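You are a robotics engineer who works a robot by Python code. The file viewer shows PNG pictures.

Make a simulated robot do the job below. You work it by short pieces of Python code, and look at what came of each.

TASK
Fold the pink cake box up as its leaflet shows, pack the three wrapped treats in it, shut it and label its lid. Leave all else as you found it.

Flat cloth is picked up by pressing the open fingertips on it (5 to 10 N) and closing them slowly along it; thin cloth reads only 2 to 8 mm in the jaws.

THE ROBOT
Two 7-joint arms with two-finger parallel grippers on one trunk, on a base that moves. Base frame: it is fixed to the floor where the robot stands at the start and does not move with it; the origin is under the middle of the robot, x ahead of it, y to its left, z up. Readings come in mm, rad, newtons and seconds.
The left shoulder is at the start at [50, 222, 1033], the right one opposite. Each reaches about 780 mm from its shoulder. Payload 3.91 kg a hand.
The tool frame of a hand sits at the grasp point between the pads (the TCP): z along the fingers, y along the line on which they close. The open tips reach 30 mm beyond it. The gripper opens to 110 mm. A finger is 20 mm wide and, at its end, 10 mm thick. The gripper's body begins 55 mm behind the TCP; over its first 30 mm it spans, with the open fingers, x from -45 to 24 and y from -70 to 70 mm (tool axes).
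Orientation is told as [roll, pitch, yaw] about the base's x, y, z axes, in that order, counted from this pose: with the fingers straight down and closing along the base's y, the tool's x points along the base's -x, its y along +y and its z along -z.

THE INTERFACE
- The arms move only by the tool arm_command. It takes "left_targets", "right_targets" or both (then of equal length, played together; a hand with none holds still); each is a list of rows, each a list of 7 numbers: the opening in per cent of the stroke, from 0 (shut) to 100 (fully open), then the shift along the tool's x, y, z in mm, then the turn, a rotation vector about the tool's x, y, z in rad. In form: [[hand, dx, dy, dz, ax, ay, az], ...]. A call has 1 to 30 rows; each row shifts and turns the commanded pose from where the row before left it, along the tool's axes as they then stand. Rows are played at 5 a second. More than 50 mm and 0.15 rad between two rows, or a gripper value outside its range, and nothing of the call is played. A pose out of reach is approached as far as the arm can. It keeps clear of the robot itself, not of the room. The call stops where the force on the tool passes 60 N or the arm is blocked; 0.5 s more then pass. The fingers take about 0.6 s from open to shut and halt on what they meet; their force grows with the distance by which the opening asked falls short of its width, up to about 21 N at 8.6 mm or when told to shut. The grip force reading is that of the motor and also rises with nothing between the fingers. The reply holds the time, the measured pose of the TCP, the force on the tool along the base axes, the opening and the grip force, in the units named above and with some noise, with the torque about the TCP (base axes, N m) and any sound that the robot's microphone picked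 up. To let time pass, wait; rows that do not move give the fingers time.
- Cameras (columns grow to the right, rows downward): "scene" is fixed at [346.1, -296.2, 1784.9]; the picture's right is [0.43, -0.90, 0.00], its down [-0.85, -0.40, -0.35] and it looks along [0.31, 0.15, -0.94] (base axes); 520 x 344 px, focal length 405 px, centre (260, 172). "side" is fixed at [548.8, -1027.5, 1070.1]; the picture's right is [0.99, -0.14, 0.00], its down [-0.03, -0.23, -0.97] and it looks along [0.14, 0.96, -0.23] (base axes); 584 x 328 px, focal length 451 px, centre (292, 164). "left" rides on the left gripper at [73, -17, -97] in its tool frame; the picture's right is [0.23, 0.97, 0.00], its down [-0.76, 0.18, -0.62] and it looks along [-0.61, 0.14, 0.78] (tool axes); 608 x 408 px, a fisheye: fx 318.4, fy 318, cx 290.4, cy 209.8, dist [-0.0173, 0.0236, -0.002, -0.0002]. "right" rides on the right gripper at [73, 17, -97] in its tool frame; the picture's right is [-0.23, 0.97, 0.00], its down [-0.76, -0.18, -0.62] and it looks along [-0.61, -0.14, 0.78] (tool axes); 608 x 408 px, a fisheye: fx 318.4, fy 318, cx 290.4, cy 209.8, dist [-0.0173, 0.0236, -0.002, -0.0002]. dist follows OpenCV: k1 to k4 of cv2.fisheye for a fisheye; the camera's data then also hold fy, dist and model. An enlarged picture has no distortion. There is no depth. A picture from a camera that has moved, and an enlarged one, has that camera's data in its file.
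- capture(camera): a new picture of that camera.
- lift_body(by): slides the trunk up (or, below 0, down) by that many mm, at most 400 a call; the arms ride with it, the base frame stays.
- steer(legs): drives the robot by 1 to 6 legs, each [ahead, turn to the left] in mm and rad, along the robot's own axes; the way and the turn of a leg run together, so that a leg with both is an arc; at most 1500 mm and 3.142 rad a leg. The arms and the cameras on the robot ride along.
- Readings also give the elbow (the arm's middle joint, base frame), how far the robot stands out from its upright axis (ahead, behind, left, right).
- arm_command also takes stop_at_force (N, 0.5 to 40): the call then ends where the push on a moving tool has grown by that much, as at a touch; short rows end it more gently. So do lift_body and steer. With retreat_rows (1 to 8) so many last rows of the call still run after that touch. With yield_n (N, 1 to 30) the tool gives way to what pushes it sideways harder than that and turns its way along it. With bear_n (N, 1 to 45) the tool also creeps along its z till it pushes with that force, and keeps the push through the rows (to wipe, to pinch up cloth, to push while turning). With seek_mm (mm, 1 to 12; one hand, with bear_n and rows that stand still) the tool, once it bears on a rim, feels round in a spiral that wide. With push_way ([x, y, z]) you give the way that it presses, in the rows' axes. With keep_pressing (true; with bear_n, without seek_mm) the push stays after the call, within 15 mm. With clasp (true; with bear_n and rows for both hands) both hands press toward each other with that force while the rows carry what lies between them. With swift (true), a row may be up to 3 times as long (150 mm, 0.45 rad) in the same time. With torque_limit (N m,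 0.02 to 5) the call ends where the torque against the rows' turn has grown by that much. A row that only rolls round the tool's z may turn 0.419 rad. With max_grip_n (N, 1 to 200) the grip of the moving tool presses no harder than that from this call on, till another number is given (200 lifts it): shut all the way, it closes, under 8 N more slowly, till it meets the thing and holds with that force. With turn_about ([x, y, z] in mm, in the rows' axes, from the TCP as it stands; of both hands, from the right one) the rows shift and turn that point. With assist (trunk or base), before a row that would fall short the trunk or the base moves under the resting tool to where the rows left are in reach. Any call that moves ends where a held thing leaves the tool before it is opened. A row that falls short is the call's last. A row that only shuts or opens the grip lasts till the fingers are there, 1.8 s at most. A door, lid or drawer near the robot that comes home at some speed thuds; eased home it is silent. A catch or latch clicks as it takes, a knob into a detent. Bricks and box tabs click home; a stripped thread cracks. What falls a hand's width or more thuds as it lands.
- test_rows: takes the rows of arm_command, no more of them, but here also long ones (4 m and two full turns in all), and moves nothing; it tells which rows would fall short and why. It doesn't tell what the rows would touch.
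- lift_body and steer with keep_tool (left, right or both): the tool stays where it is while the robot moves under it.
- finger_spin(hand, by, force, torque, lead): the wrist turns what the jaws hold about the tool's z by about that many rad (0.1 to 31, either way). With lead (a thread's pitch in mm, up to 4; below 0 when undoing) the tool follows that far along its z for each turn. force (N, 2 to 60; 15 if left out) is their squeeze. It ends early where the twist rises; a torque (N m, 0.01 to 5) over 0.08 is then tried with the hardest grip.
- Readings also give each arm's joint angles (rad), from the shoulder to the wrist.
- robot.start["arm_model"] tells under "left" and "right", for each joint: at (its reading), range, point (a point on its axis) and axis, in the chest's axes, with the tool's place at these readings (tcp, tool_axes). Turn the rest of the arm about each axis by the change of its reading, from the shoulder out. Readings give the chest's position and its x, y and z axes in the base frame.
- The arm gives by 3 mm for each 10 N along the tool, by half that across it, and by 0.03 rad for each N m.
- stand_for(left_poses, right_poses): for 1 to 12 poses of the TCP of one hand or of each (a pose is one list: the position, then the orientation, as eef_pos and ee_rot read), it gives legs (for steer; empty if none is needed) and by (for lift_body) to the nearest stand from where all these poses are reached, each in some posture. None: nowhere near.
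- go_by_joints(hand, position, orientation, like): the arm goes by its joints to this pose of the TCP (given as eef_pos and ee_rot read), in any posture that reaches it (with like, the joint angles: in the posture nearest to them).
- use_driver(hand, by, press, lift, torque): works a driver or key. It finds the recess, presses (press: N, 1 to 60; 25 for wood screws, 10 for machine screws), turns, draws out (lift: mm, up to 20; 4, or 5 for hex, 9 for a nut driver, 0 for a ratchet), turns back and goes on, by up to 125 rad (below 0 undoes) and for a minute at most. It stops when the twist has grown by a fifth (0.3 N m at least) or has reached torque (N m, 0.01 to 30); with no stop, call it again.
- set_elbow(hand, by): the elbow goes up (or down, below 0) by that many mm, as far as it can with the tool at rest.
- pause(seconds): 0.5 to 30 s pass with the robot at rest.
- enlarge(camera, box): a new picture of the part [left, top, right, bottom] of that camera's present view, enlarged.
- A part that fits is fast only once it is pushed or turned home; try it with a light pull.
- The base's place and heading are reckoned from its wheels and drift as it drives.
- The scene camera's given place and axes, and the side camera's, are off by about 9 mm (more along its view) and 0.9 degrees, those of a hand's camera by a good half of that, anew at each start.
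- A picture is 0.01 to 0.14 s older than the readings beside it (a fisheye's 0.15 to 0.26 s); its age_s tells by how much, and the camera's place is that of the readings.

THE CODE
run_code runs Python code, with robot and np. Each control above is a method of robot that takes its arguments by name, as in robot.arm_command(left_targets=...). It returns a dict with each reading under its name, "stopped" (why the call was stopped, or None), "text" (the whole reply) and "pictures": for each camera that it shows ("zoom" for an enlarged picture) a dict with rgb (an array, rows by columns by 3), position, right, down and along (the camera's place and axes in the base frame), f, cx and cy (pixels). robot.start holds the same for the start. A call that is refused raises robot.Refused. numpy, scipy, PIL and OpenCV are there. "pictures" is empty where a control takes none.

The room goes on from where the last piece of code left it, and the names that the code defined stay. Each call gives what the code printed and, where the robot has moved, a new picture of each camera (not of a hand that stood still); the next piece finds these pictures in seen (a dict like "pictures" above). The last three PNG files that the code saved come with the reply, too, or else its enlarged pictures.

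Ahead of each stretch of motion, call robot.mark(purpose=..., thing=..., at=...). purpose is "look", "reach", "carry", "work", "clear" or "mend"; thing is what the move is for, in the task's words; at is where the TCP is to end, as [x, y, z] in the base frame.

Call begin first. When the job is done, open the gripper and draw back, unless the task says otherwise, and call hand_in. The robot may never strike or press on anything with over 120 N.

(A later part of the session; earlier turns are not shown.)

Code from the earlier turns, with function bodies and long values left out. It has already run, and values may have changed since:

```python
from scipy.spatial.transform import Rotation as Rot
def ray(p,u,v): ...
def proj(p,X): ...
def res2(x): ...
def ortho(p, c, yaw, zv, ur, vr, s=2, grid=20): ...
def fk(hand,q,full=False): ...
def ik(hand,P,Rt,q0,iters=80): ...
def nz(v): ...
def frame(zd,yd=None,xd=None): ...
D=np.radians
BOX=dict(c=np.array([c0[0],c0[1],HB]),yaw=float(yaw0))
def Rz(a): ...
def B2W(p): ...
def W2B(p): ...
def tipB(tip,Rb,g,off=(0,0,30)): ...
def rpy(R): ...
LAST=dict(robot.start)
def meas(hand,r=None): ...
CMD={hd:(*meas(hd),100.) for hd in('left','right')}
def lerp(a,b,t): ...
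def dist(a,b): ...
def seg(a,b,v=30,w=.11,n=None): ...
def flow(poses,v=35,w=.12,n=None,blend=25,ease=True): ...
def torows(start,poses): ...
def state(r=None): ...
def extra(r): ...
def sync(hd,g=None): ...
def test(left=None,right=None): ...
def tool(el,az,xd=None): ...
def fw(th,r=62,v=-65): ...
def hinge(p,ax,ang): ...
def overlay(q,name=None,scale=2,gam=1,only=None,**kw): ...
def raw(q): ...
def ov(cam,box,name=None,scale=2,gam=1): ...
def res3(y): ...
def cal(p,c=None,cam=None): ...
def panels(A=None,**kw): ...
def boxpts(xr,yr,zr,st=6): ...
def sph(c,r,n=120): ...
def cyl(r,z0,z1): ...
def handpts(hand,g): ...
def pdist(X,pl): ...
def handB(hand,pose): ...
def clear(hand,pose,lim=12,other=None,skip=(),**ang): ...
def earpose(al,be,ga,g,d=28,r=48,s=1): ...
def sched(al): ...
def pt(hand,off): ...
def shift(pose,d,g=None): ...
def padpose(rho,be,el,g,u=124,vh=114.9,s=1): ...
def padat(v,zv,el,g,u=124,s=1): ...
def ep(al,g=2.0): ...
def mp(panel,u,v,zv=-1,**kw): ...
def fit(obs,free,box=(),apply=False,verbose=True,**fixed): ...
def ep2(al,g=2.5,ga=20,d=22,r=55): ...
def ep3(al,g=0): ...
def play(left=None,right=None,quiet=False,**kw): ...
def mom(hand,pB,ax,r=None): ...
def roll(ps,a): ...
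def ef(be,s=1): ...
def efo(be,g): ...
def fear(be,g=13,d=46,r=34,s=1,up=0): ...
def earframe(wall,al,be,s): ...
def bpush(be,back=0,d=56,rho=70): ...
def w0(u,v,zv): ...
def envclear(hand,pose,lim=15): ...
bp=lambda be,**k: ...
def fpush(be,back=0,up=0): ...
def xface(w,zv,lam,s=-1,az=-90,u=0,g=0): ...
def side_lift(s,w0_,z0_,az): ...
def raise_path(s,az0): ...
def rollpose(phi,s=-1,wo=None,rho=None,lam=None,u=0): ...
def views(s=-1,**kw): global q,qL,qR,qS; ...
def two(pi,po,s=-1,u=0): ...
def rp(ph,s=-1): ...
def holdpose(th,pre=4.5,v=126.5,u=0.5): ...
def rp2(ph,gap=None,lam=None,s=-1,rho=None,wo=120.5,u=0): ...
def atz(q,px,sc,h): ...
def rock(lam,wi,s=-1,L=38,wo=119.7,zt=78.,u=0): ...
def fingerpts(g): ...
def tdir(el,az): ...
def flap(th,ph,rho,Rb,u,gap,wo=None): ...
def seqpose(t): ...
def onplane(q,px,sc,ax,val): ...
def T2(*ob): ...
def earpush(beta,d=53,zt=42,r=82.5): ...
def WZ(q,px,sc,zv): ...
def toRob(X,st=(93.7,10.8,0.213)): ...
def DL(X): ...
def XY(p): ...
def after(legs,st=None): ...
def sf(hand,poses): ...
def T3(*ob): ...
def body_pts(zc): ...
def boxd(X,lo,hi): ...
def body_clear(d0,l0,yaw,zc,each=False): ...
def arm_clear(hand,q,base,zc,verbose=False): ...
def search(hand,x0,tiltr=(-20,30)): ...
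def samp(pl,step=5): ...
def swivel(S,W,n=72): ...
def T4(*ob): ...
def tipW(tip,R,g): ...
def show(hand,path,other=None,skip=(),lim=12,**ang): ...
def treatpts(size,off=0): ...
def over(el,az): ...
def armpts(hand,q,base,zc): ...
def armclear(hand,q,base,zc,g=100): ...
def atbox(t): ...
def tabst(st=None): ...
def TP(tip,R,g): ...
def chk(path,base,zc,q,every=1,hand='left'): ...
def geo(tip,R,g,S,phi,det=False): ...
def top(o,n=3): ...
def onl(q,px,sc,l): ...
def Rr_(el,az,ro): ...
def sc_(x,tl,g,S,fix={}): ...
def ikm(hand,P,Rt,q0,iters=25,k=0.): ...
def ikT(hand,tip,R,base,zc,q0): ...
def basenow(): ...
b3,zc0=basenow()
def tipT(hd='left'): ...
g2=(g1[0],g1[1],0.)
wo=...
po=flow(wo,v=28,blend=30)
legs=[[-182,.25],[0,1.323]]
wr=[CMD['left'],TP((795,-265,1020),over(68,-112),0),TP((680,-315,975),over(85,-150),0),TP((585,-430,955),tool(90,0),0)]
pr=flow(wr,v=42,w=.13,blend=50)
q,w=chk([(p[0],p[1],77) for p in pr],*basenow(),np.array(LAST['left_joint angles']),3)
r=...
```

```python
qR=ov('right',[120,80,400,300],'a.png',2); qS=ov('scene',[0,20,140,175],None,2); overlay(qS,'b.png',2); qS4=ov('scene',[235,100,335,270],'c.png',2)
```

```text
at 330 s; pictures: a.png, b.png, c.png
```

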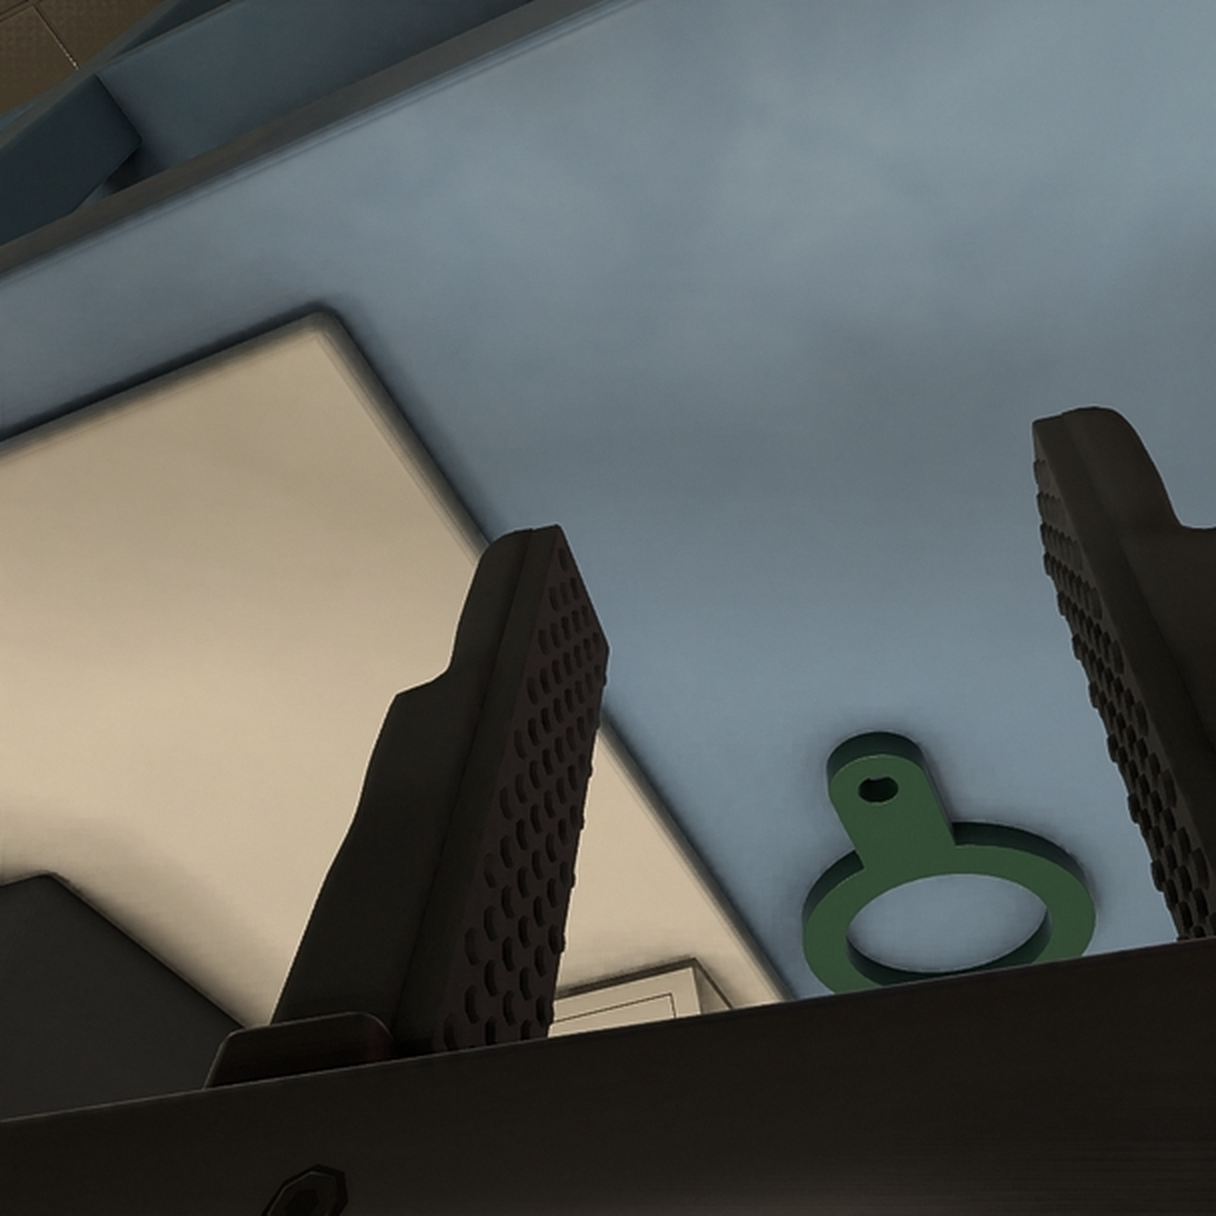

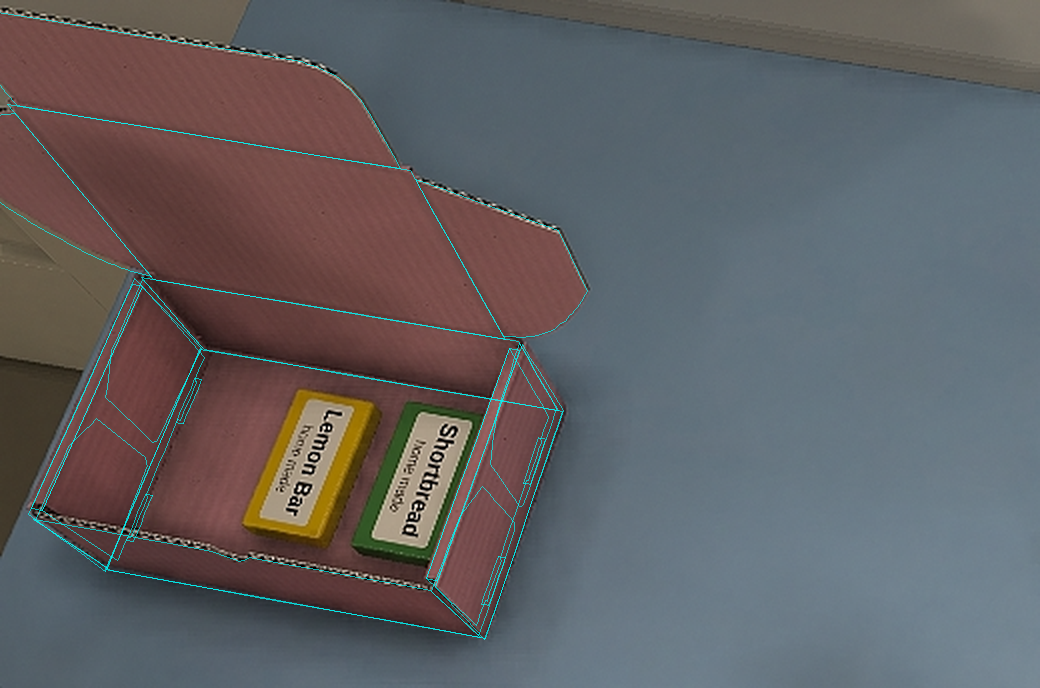

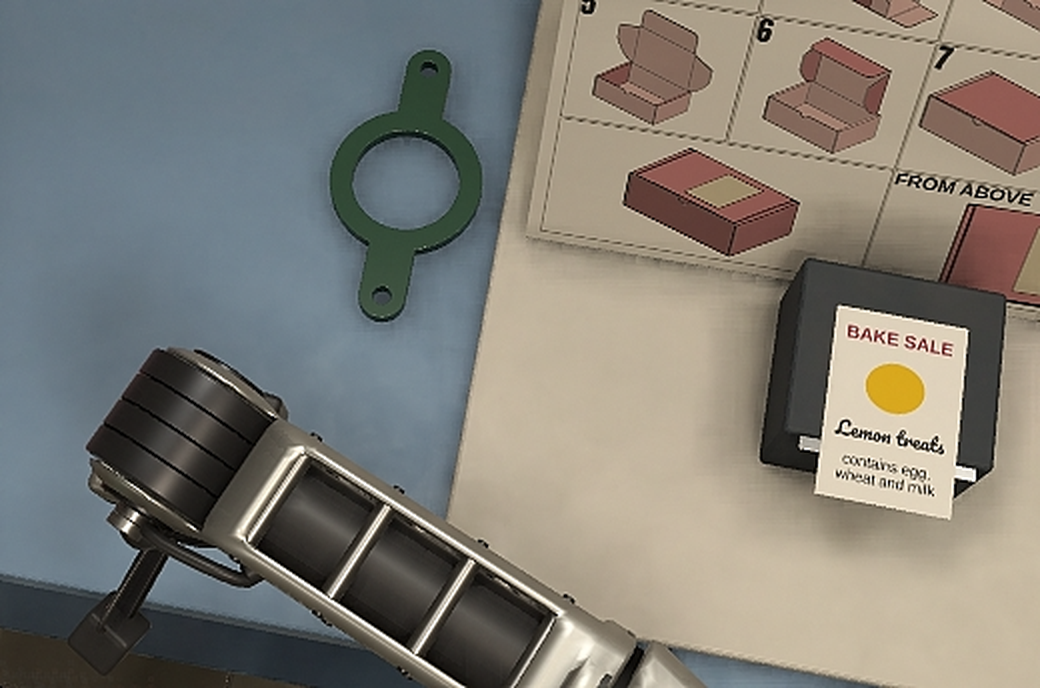

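```python
print('ring',T3((qR,(877,789),2),(qS4,(382,296),2)),DL(WZ(qR,(877,789),2,790)).round(1),DL(WZ(qS4,(382,296),2,790)).round(1))
print('leaf',DL(WZ(qR,(694,963),2,795)).round(1),DL(WZ(qS4,(527,236),2,795)).round(1))
print('board',DL(WZ(qR,(320,328),2,792)).round(1),'edge',DL(WZ(qR,(0,280),2,780)).round(1),DL(WZ(qR,(640,0),2,780)).round(1))
print('yellow',[W2B(WZ(qS,px,2,797)).round(0) for px in [(298,390),(378,402),(325,545),(243,530)]])
ab=tipB((-4,80,135),over(88,-90),0)
pc=flow([CMD['left'],tipB((-130,120,160),over(89,-90),0),ab],v=42,blend=50)
show('left',[(p[0],p[1],77) for p in pc[-4:]],lim=20); test(left=pc)
robot.mark(purpose='carry',thing='third wrapped treat',at=tipB((-4,80,4),over(88,-90),0)[0].round().tolist())
r=play(left=pc)
qL=ov('left',[60,0,560,330],None,1.5); overlay(qL,'a.png',1.5)
```

```text
ring (array([ 625.3, -285. ,  787. ]), array([1.9, 1.9])) [ 623.1 -282.6  790. ] [ 623.3 -287.   790. ]
leaf [ 679.  -363.8  795. ] [ 679.  -370.8  795. ]
board [ 441.6 -349.   792. ] edge [ 413.  -410.7  780. ] [ 412.5 -264.8  780. ]
yellow [array([53., 38., 15.]), array([ 54., -13.,  15.]), array([-43., -14.,  15.]), array([-42.,  37.,  15.])]
[-98. 110. 154.] 77  | 
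[-61.  98. 146.] 77  | 
[-23.  86. 139.] 77  | 
[ -4.  80. 135.] 77  | 
left 10 every row is in reach
left joints allow a turn about the tool's z of: [4.887, -0.873] | stops so far: 2, the hardest at 62 N
left tipB [ -3.2  80.5 135.4] F_B [0.4 0.  0.1] T [-0.04, 0.03, 0.01] gap 84.0 gf 16.1 off cmd [0.8 0.4 0.4] 0.006 q [1.485, 0.78, -1.435, 1.204, 1.517, -1.609, 1.995]
right tipB [-213.3 -451.1  125.7] F_B [0.  0.1 0.2] T [-0.01, -0.01, -0.01] gap 55.4 gf 0.2 off cmd [0.  0.2 0.1] 0.0 q [1.457, 1.115, -1.503, 2.316, -1.717, 1.557, -1.833]
at 332 s; pictures: scene, left, side, a.png
```

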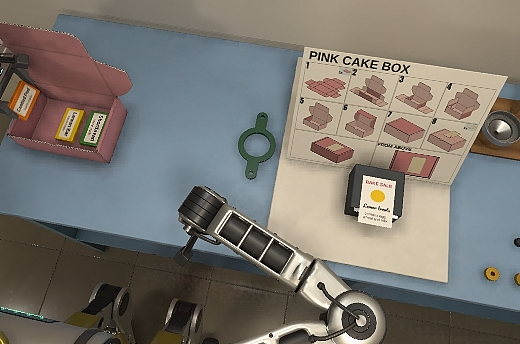

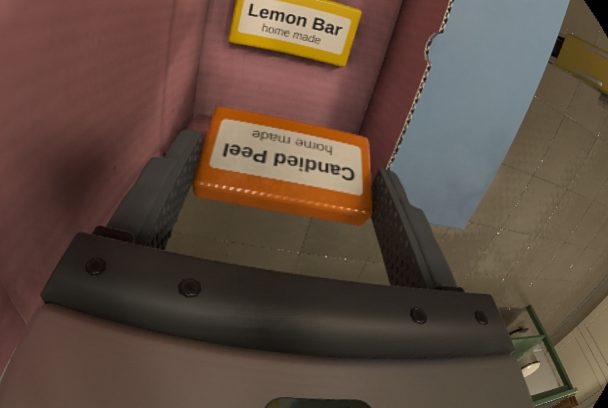

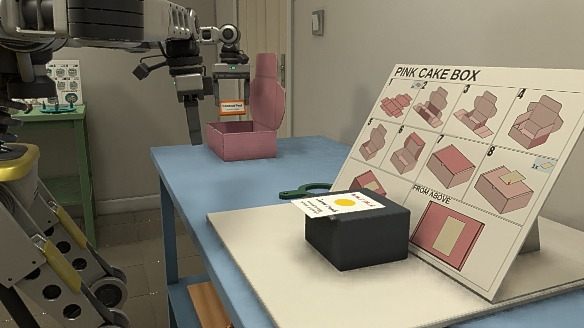

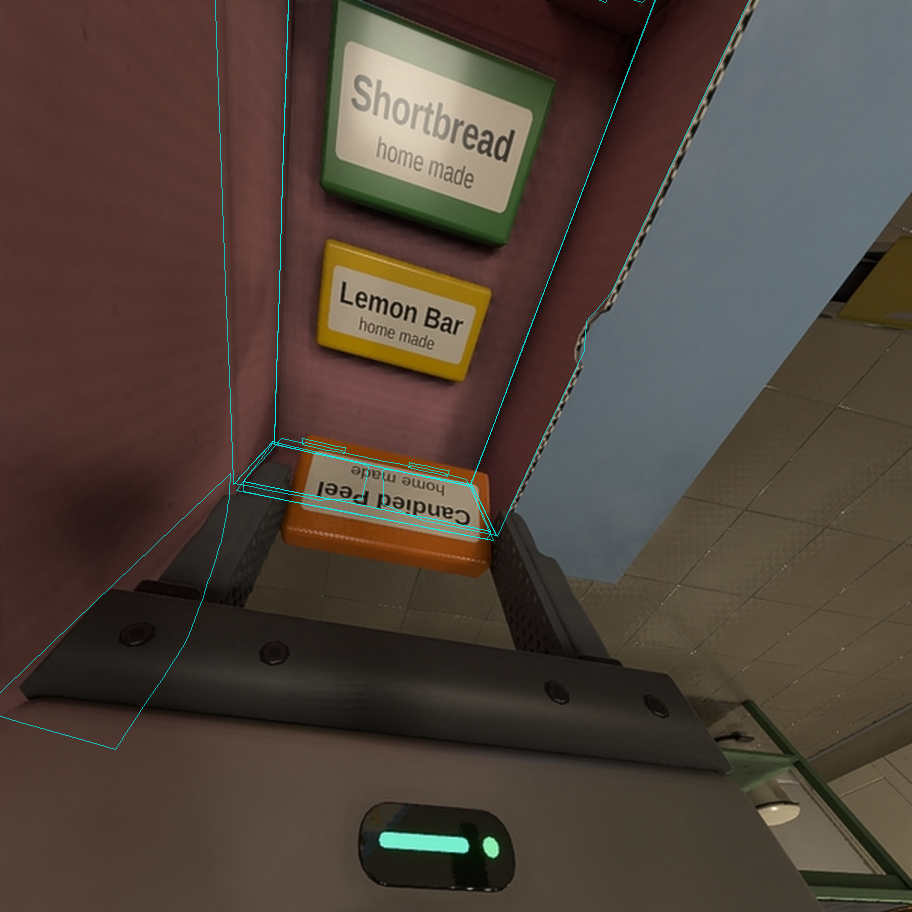

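```python
print('yellow edge',[W2B(WZ(qL,px,1.5,796)).round(1) for px in [(317,340),(466,378)]],'notch',W2B(WZ(qL,(585,325),1.5,781.8+67)).round(1),mp('front',-144,0).round(1))
P,R=meas('left')
qT_=ov('left',[170,80,400,250],'a.png',1.5)
Rg=g2[1]; Pg=XY([943.7,-594.8,801.7])-30*Rg[:,2]
def intool(px,zt=806):
    o,d=ray(qT_,px[0]/1.5-.5,px[1]/1.5-.5); o=Rg@(R.T@(o-P))+Pg; d=Rg@(R.T@d); X=o+d*(zt-o[2])/d[2]; return Rg.T@(X-Pg)
print(Rg.T@[0,0,1])
```

```text
yellow edge [array([50. , 42.4, 14.2]), array([-43.6,  41.9,  14.2])] notch [-78.5   1.6  67. ] [-78.9   0.   65.6]
[ 0.909  0.002 -0.418]
at 332 s; pictures: a.png
```

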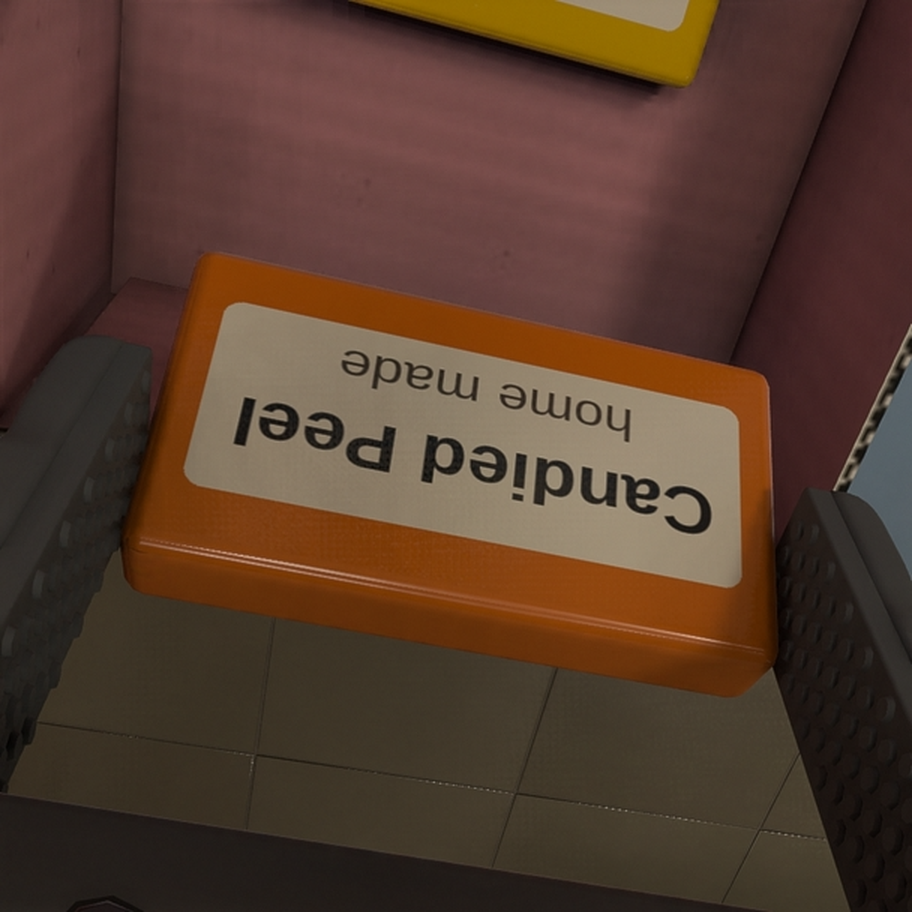

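```python
def ony(q,px,sc,y):
    o,d=ray(q,px[0]/sc-.5,px[1]/sc-.5); o=R.T@(o-P); d=R.T@d; return o+d*(y-o[1])/d[1]
for px,y in [((200,250),-42),((768,374),42),((778,662),42),((123,547),-42),((730,700),42),((128,588),-42)]: print(intool(px).round(1),ony(qT_,px,1.5,y).round(1))
CP=(-3,0,22)
lay=[tipB((-4,72,50),over(74,-90),0,CP),tipB((-4,72,32),over(72,-90),0,CP),tipB((-4,78,26),over(75,-90),0,CP),tipB((-4,81,18),over(81,-90),0,CP),tipB((-4,82,11),over(86,-90),0,CP)]
show('left',[(p[0],p[1],77) for p in lay],lim=16,skip=('base',))
```

```text
[ 15.1 -39.   52.5] [  7.6 -42.   71.6]
[15.4 42.  53.5] [15.5 42.  53.4]
[-4.  42.1 11.1] [-3.9 42.  10.8]
[ -4.4 -38.    9.9] [-18.1 -42.   28.7]
[-6.7 35.7  5.2] [-16.8  42.   18.1]
[ -6.5 -36.3   5.3] [-28.4 -42.   33.3]
[-4. 67. 43.] 77 f+/front 15 | 
[-4. 67. 25.] 77 f+/front 15, f+/sL 15, f+/iL 15, f-/sL 15, f-/iL 15 | 
[-4. 73. 19.] 77 f+/front 15, f+/feL 15, f+/sL 11, f+/iL 11, f-/beL 16, f-/sL 11, f-/iL 11 | 
[-4. 77. 11.] 77 f+/table 11, f+/front 14, f+/sL 13, f+/iL 13, f-/table 11, f-/sL 13, f-/iL 13, body/feL 15, body/beL 16, body/oL 13, body/sL 13, body/iL 13 | 
[-4. 78.  3.] 77 f+/table 5, f+/front 14, f-/table 5, body/front 13, body/feL 13, body/beL 13, body/oL 10, body/sL 9, body/iL 9 |
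at 332 s; pictures: none, as the robot has not moved
```

```python
sync('left')
lay[0]=tipB((-4,73,50),over(74,-90),0,CP); lay[1]=tipB((-4,73,33.5),over(72,-90),0,CP)
pd_=flow([CMD['left'],lay[0]],v=26)
r=play(left=pd_,quiet=True); print(pt('left',CP).round(1))
if not r['stopped']:
    sync('left')
    r=play(left=flow([CMD['left']]+lay[1:],v=6,w=.05,blend=4),stop_at_force=10); print(pt('left',CP).round(1))
qL=ov('left',[120,20,480,300],'a.png',1.5)
```

```text
left joints allow a turn about the tool's z of: [4.712, -1.222] | stops so far: 2, the hardest at 62 N
[-5.8 71.3 51.4]
left joints allow a turn about the tool's z of: [4.712, -1.222] | stops so far: 2, the hardest at 62 N | stopped in row 6 (left hand): the force on the tool changed by as much as was asked; the commanded pose now lies on the row's line, as far along as the tool got
STOPPED stopped in row 6 (left hand): the force on the tool changed by as much as was asked; the commanded pose now lies on the row's line, as far along as the tool got 
left tipB [-3.5 69.  29. ] F_B [ 0.3 -0.3 -1.1] T [0.0, 0.01, -0.02] gap 84.0 gf 16.6 off cmd [0. 0. 0.] 0.0 q [1.237, 0.771, -1.375, 1.019, 1.705, -1.347, 1.758]
right tipB [-213.4 -451.3  125.6] F_B [-0.1 -0.6 -0.3] T [0.03, 0.03, 0.0] gap 55.4 gf 0.0 off cmd [0. 0. 0.] 0.0 q [1.461, 1.115, -1.499, 2.316, -1.71, 1.56, -1.833]
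[-3.5 74.3 35.7]
at 335 s; pictures: scene, left, side, a.png
```

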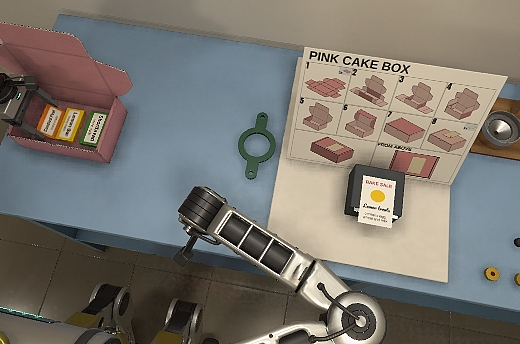

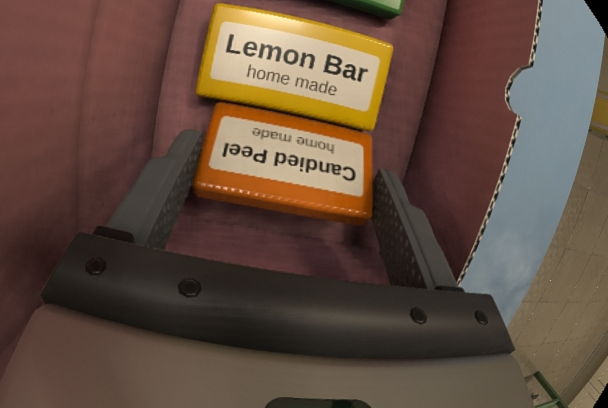

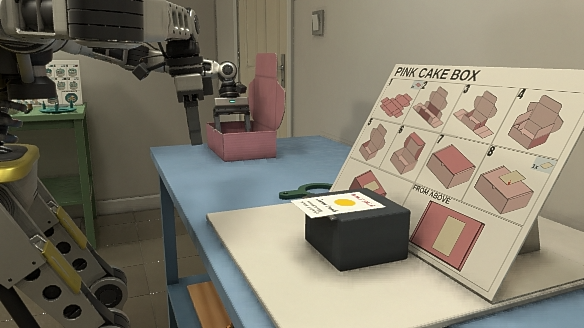

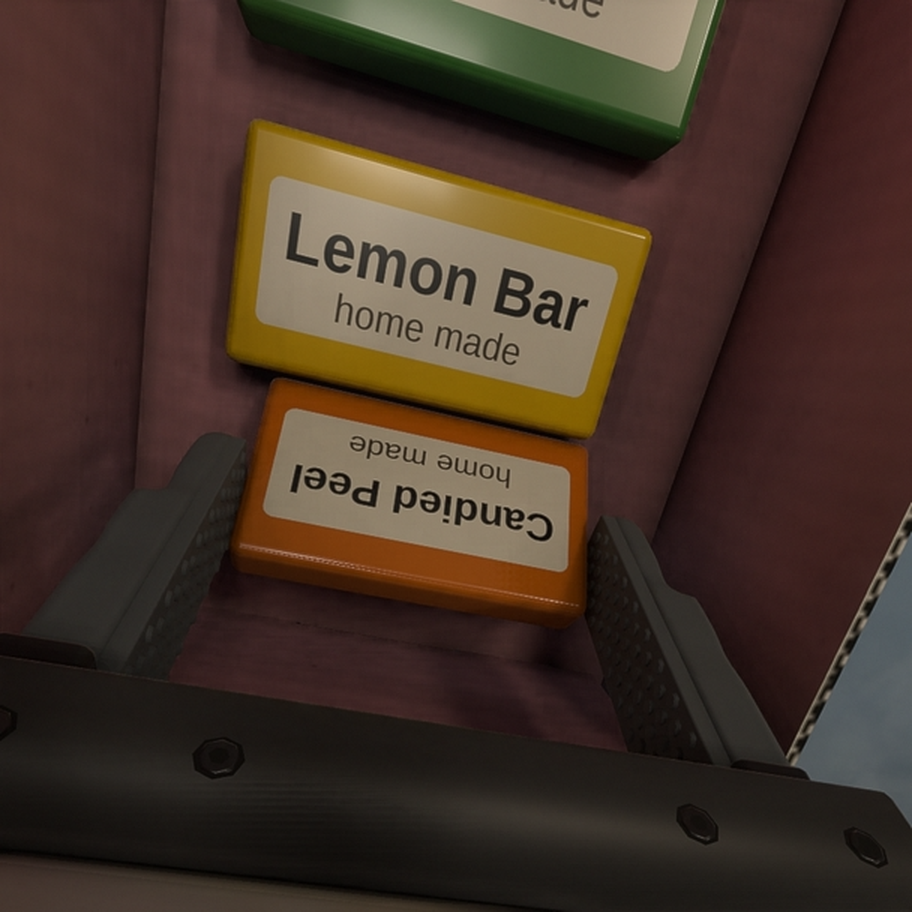

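```python
robot.mark(purpose='carry',thing='third wrapped treat',at=lay[-1][0].round().tolist())
r=play(left=[CMD['left']]*2+flow([CMD['left']]+lay[2:],v=6,w=.05,blend=4),stop_at_force=10,max_grip_n=3); print(pt('left',CP).round(1))
qL=ov('left',[120,20,480,300],'a.png',1.5)
```

```text
left joints allow a turn about the tool's z of: [4.887, -1.047] | stops so far: 2, the hardest at 62 N
left tipB [-3.9 78.6  4.9] F_B [-1.1  0.5  1.4] T [-0.02, -0.02, 0.0] gap 84.9 gf 3.6 off cmd [0.1 0.  1.6] 0.004 q [1.262, 0.723, -1.48, 1.072, 1.489, -1.335, 1.922]
right tipB [-213.5 -451.3  125.7] F_B [ 0.4 -0.7 -0.3] T [0.01, 0.0, -0.04] gap 55.4 gf 0.1 off cmd [-0.1  0.   0.1] 0.0 q [1.461, 1.115, -1.499, 2.316, -1.712, 1.56, -1.833]
[-3.9 82.1 12.6]
at 337 s; pictures: scene, left, side, a.png
```

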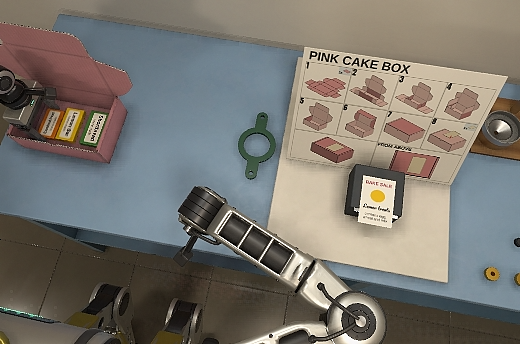

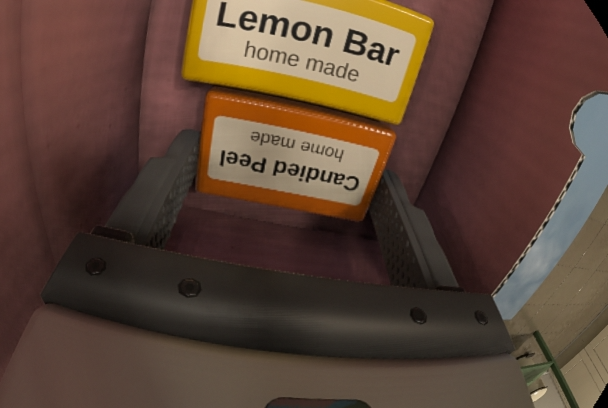

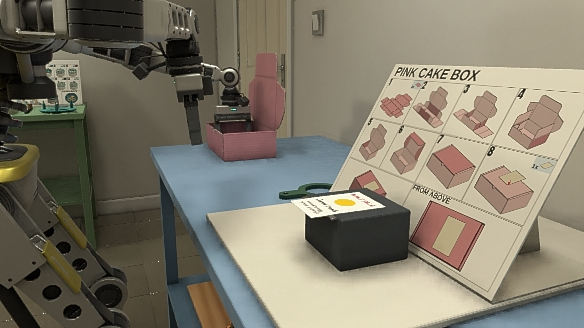

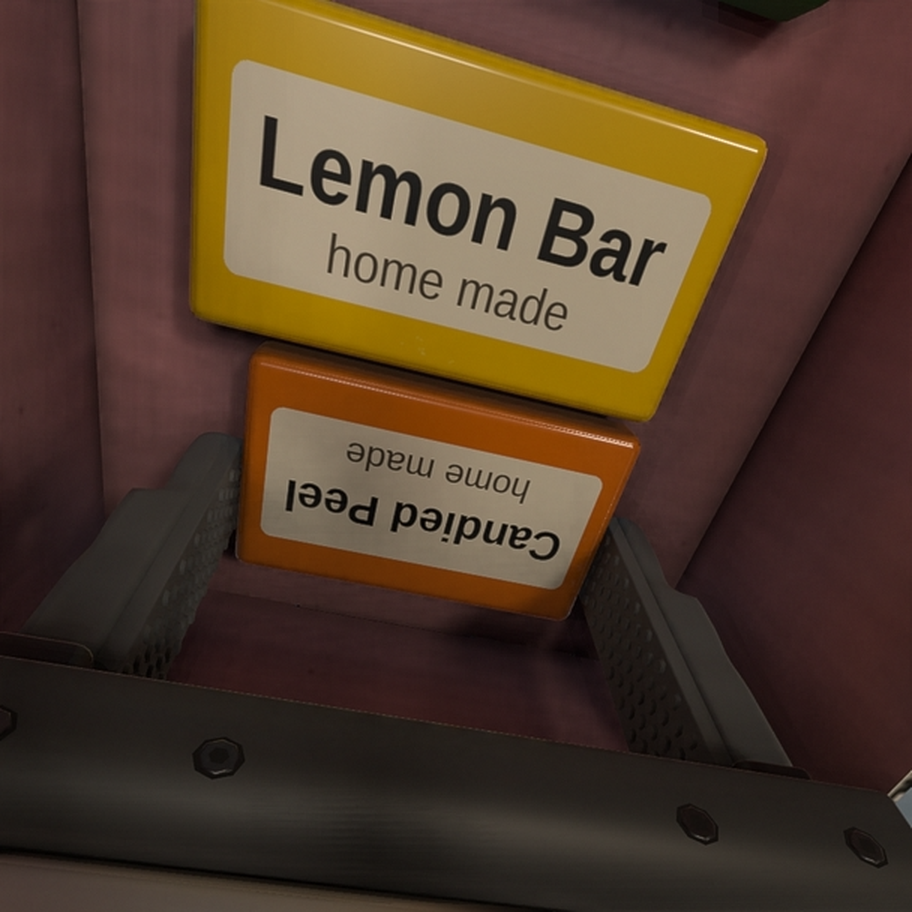

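```python
sync('left')
BOX['c']=BOX['c']+Rz(BOX['yaw'])@[0,2,0]
a0=(CMD['left'][0],CMD['left'][1],86.)
fwp=mp('front',-77-46,45); print(fwp)
Rf=Rot.from_rotvec([0,D(-2),0]).as_matrix()@over(88,-90)
gf_=tipB(fwp,Rf,24)
pa=[a0,a0]+flow([a0,shift(a0,(0,-6,98),86),tipB(fwp+[-2,6,60],Rf,24),gf_],v=30,blend=16)
show('left',pa,lim=9,skip=('base',)); print(Rf[:,2].round(3))
```

```text
[-78.212  44.775  44.747]
[-4. 77.  5.] 86 f+/table 6, f-/table 6 | 
[-4. 77.  5.] 86 f+/table 6, f-/table 6 | 
[-4. 76. 19.] 86  | 
[-4. 74. 48.] 86  | 
[-4. 72. 76.] 86  | 
[-10.  69. 102.] 81  | 
[-38.  62. 104.] 59  | 
[-65.  55. 104.] 36  | 
[-80.  49.  88.] 24  | 
[-79.  46.  59.] 24  | 
[-78.  45.  45.] 24  | 
[ 0.035 -0.035 -0.999]
at 337 s; pictures: none, as the robot has not moved
```

```python
robot.mark(purpose='clear',thing='third wrapped treat',at=pa[5][0].round().tolist())
r=play(left=pa[:6],max_grip_n=200,quiet=True)
robot.mark(purpose='reach',thing='pink cake box',at=gf_[0].round().tolist())
r=play(left=pa[6:])
qL=ov('left',[60,0,560,330],None,1.5); overlay(qL,'a.png',1.5)
```

```text
left joints allow a turn about the tool's z of: [4.887, -0.873] | stops so far: 2, the hardest at 62 N
left joints allow a turn about the tool's z of: [5.236, -0.698] | stops so far: 2, the hardest at 62 N
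left tipB [-76.3  45.   43.1] F_B [ 0.1 -0.   0.3] T [0.01, -0.02, 0.0] gap 27.0 gf 0.1 off cmd [ 2.1  0.4 -1.6] 0.009 q [1.306, 0.946, -1.511, 1.628, 1.417, -1.375, 2.267]
right tipB [-213.3 -453.4  125.7] F_B [ 1.  -0.7 -0.3] T [0.03, 0.04, 0.01] gap 55.4 gf 0.1 off cmd [ 0.1 -0.   0.1] 0.0 q [1.461, 1.115, -1.499, 2.316, -1.71, 1.56, -1.833]
at 341 s; pictures: scene, left, side, a.png
```

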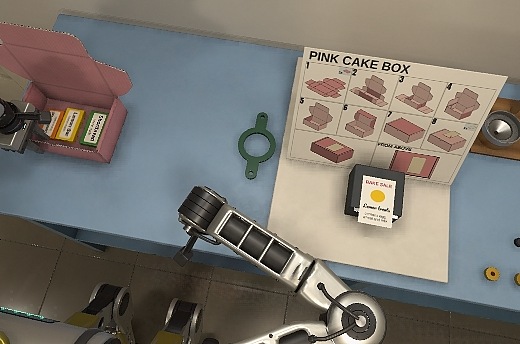

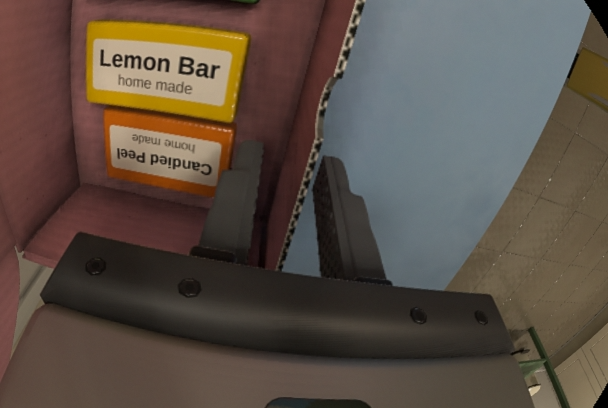

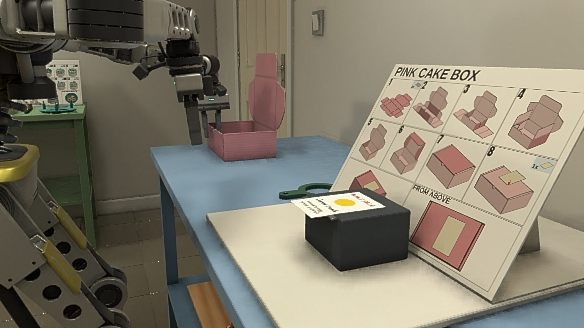

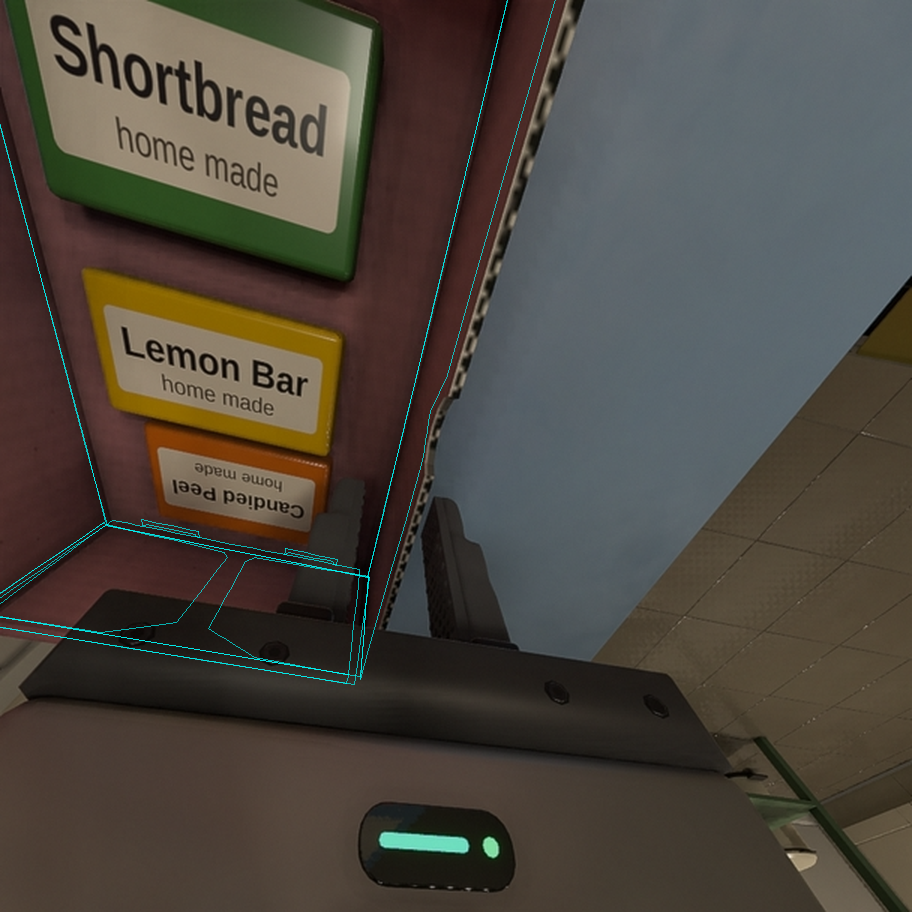

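```python
sync('left'); sync('right')
c0=BOX['c']+Rz(BOX['yaw'])@[-1,0,0]; y0=BOX['yaw']; c1=XY([552,-27,c0[2]])
gl=shift(CMD['left'],(-2.5,0,0),0)
dl=c1-c0
pl=[gl,gl]+flow([gl,(gl[0]+dl+[0,0,1],gl[1],0.)],v=24)
BOX['c']=c1.copy()
RW=over(45,90)
rpre=tipB((30,-235,225),RW,0)
pr=flow([CMD['right'],rpre],v=30,w=.13,n=len(pl))
print(len(pl),len(pr)); test(left=pl,right=pr)
q,w=chk(pr,*basenow(),np.array(LAST['right_joint angles']),3,'right')
show('right',pr[::3],lim=20,other=pl[-1])
BOX['c']=c0.copy()
```

```text
14 14
left 14 every row is in reach
right 14 every row is in reach
[ 451. -252.  911.] 48 [ 1.46  1.12 -1.49  2.28 -1.67  1.56 -1.81] 0.0 0.23 elb [ 303. -510. 1125.] wr [ 437. -255. 1130.] 280 {'body/board': 201, 'neck/board': 212, 'cam/board': 228}
[ 480. -254.  932.] 37 [ 1.48  1.12 -1.42  2.06 -1.43  1.53 -1.72] 0.0 0.46 elb [ 303. -510. 1128.] wr [ 491. -293. 1149.] 337 {'body/board': 212, 'neck/board': 231, 'body/leaf': 241}
[ 510. -256.  955.] 25 [ 1.47  1.11 -1.38  1.84 -1.24  1.52 -1.6 ] 0.0 0.49 elb [ 305. -509. 1128.] wr [ 534. -335. 1159.] 387 {'body/board': 223, 'body/leaf': 223, 'f+/leaf': 238}
[ 542. -258.  979.] 13 [ 1.46  1.1  -1.35  1.65 -1.07  1.48 -1.44] 0.0 0.52 elb [ 308. -507. 1127.] wr [ 563. -377. 1163.] 426 {'body/leaf': 187, 'neck/leaf': 213, 'f+/leaf': 216}
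[ 576. -261. 1003.] 2 [ 1.45  1.09 -1.33  1.51 -0.93  1.42 -1.24] 0.0 0.59 elb [ 310. -506. 1125.] wr [ 580. -412. 1163.] 454 {'body/leaf': 157, 'neck/leaf': 194, 'f+/leaf': 199}
[ 582. -262. 1007.] 0 [ 1.45  1.09 -1.33  1.49 -0.91  1.4  -1.2 ] 0.0 0.61 elb [ 310. -506. 1125.] wr [ 582. -418. 1162.] 457 {'body/leaf': 154, 'neck/leaf': 192, 'f+/leaf': 196}
[-101. -225.  129.] 48  | 
[ -72. -227.  151.] 37  | 
[ -42. -229.  173.] 25  | 
[ -10. -231.  197.] 13  | 
[  24. -234.  221.] 2  |
at 341 s; pictures: scene, side
```

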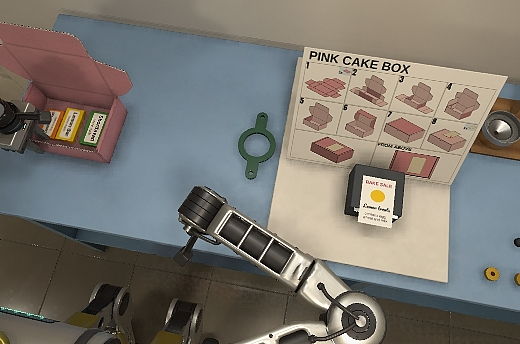

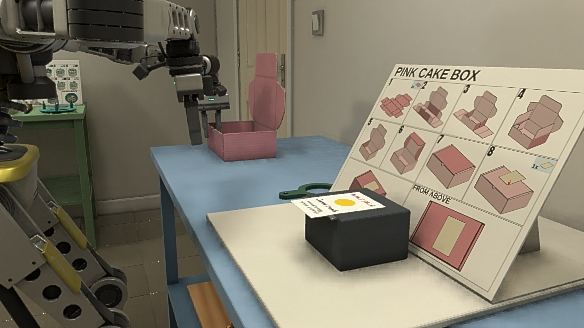

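```python
robot.mark(purpose='carry',thing='pink cake box',at=pl[-1][0].round().tolist())
r=play(left=pl,right=pr,max_grip_n=200,quiet=True)
if not r['stopped']: BOX['c']=c1.copy()
state()
qS=ov('scene',[80,50,270,230],None,2); overlay(qS,'a.png',2); qD=ov('side',[170,30,330,200],None,2); overlay(qD,'b.png',2); qR=ov('right',[60,0,560,330],None,1.5); overlay(qR,'c.png',1.5)
```

```text
left joints allow a turn about the tool's z of: [6.109, 0.0] | right joints allow a turn about the tool's z of: [4.363, -1.92] | stops so far: 2, the hardest at 62 N
left tipB [-80.8  45.7  44.2] F_B [0.7 0.2 3.6] T [0.08, -0.06, 0.09] gap 2.6 gf 21.0 off cmd [-3.3  0.5  0.1] 0.009 q [1.133, 0.469, -1.421, 1.96, 1.159, -1.625, 3.018]
right tipB [  31.  -234.9  225.1] F_B [-1.   0.5  0.7] T [0.02, -0.02, 0.02] gap 0.0 gf 16.2 off cmd [1.1 0.1 0.1] 0.004 q [1.449, 1.08, -1.323, 1.48, -0.911, 1.407, -1.206]
at 344 s; pictures: scene, right, left, side, a.png, b.png, c.png
```

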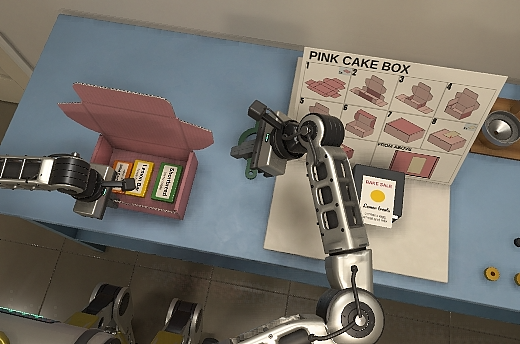

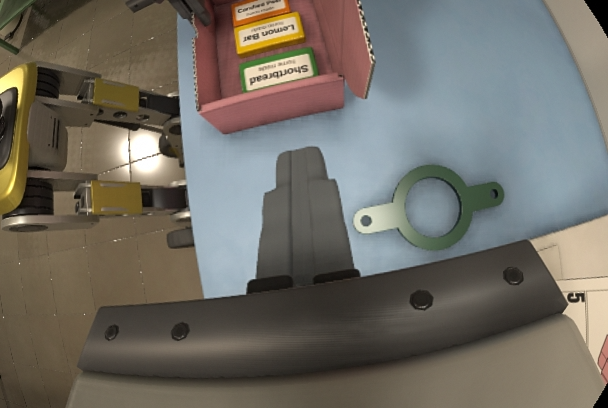

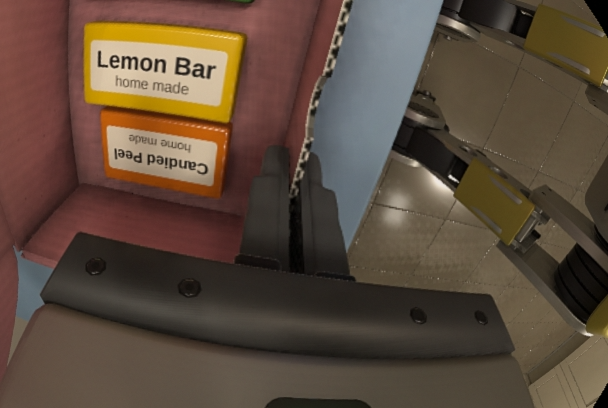

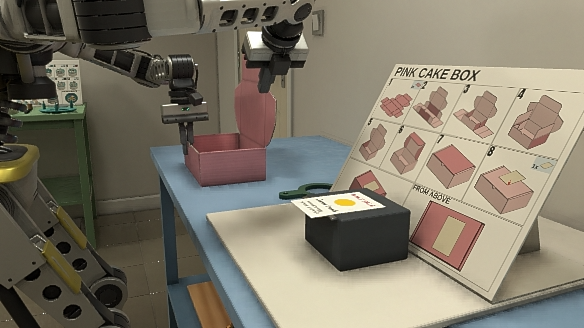

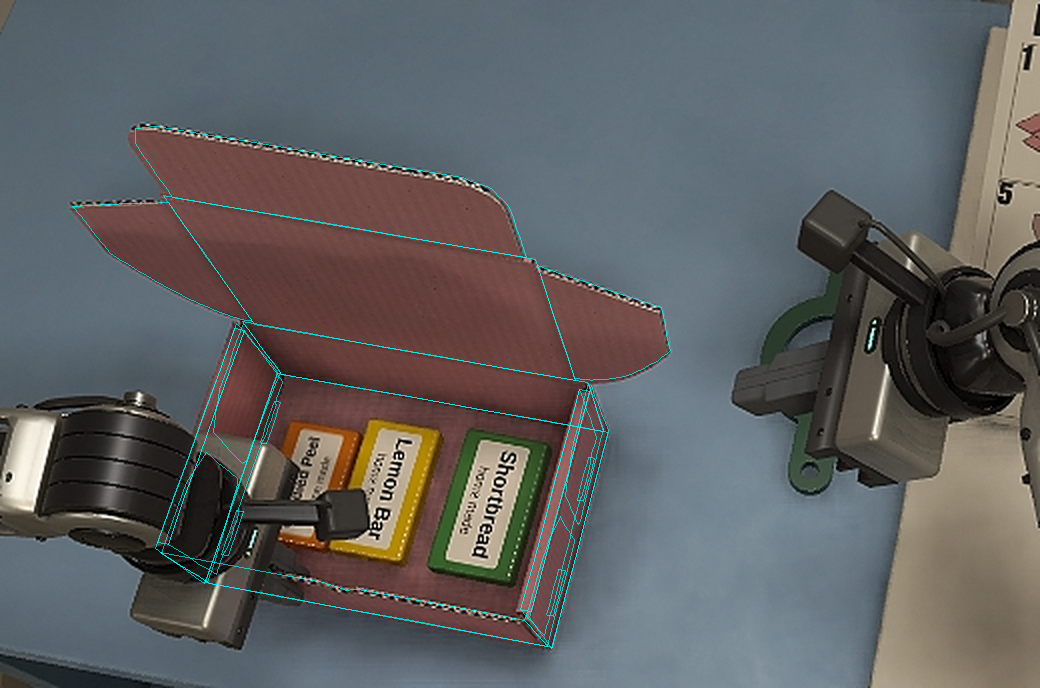

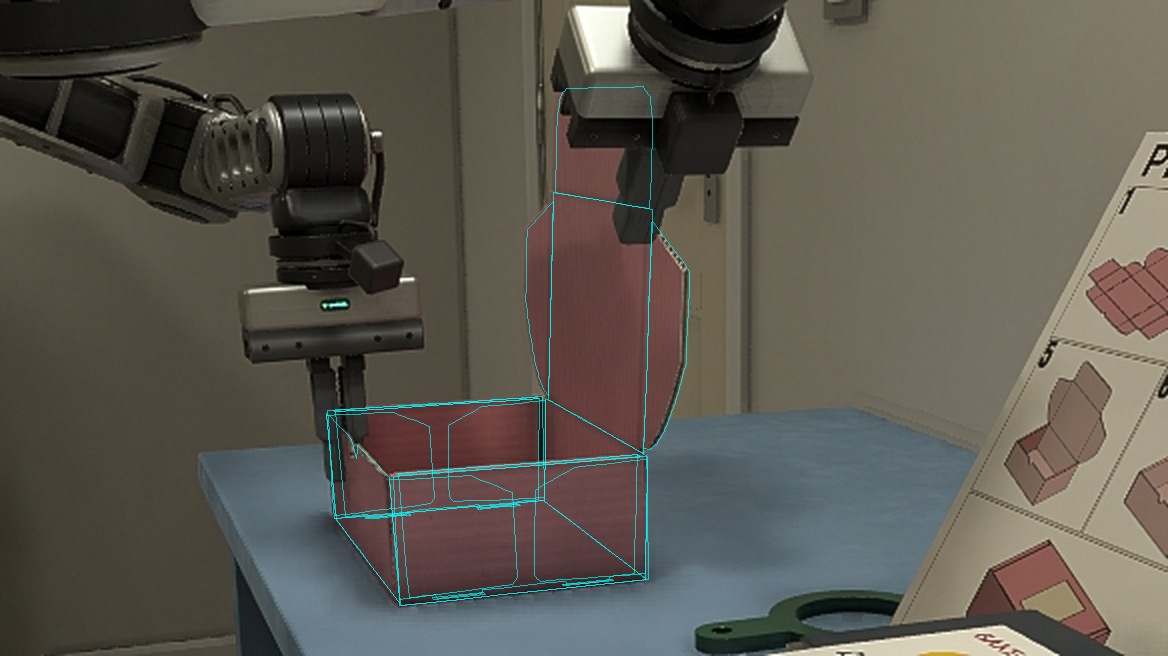

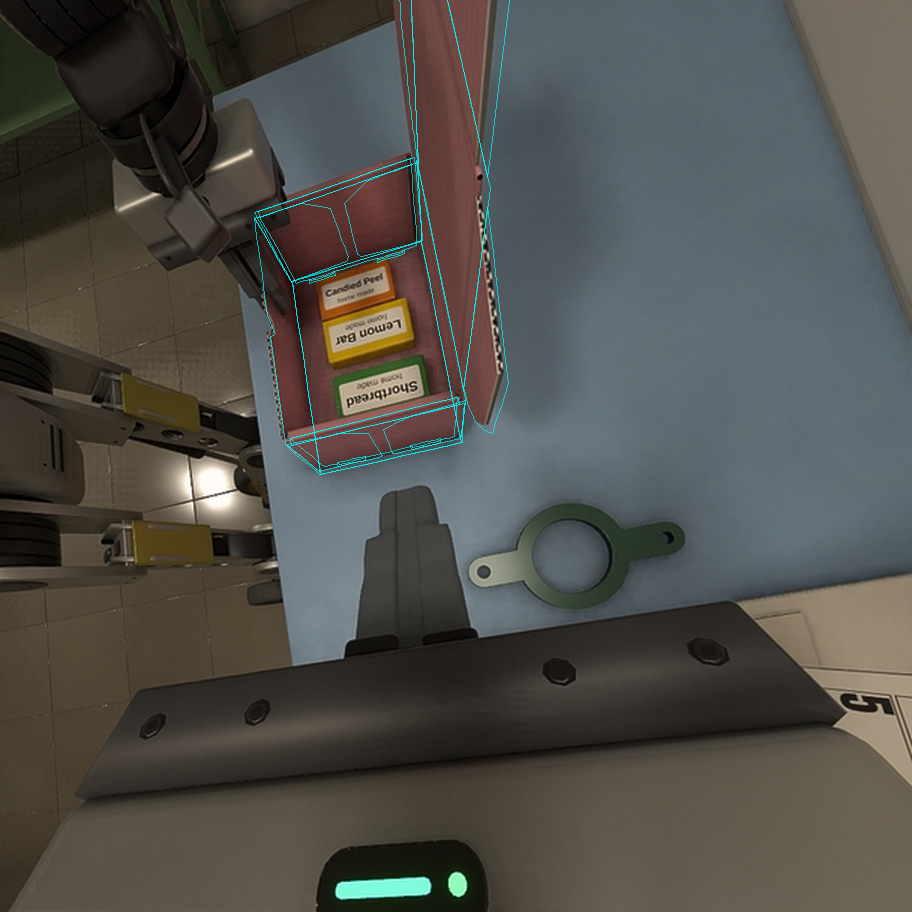

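```python
qR=ov('right',[170,0,400,150],'a.png',2); qS=ov('scene',[60,70,230,225],'b.png',2); qD=ov('side',[180,60,300,195],'c.png',2)
for nm,pn,m in [('wing low','wR',(221,-176)),('wing up','wR',(274,-176)),('lid cor','lid',(305,-107.5)),('oR top front','oR',(-78,-197)),('oR bot front','oR',(-78,-118.5)),('oR bot back','oR',(78,-118.5)),('oR top back','oR',(78,-197)),('wL up','wL',(274,176))]:
    X=B2W(mp(pn,*m)); print(nm,[((proj(q_,X)+.5)*2).round().tolist() for q_ in(qR,qS,qD)])
```

```text
wing low [[997.0, 826.0], [828.0, 318.0], [761.0, 312.0]]
wing up [[1059.0, 642.0], [818.0, 268.0], [766.0, 196.0]]
lid cor [[990.0, -86.0], [671.0, 212.0], [719.0, 118.0]]
oR top front [[234.0, 874.0], [664.0, 629.0], [392.0, 454.0]]
oR bot front [[356.0, 980.0], [690.0, 664.0], [400.0, 617.0]]
oR bot back [[886.0, 859.0], [756.0, 411.0], [713.0, 583.0]]
oR top back [[893.0, 714.0], [736.0, 359.0], [711.0, 429.0]]
wL up [[611.0, -1408.0], [133.0, 150.0], [561.0, 143.0]]
at 344 s; pictures: a.png, b.png, c.png
```

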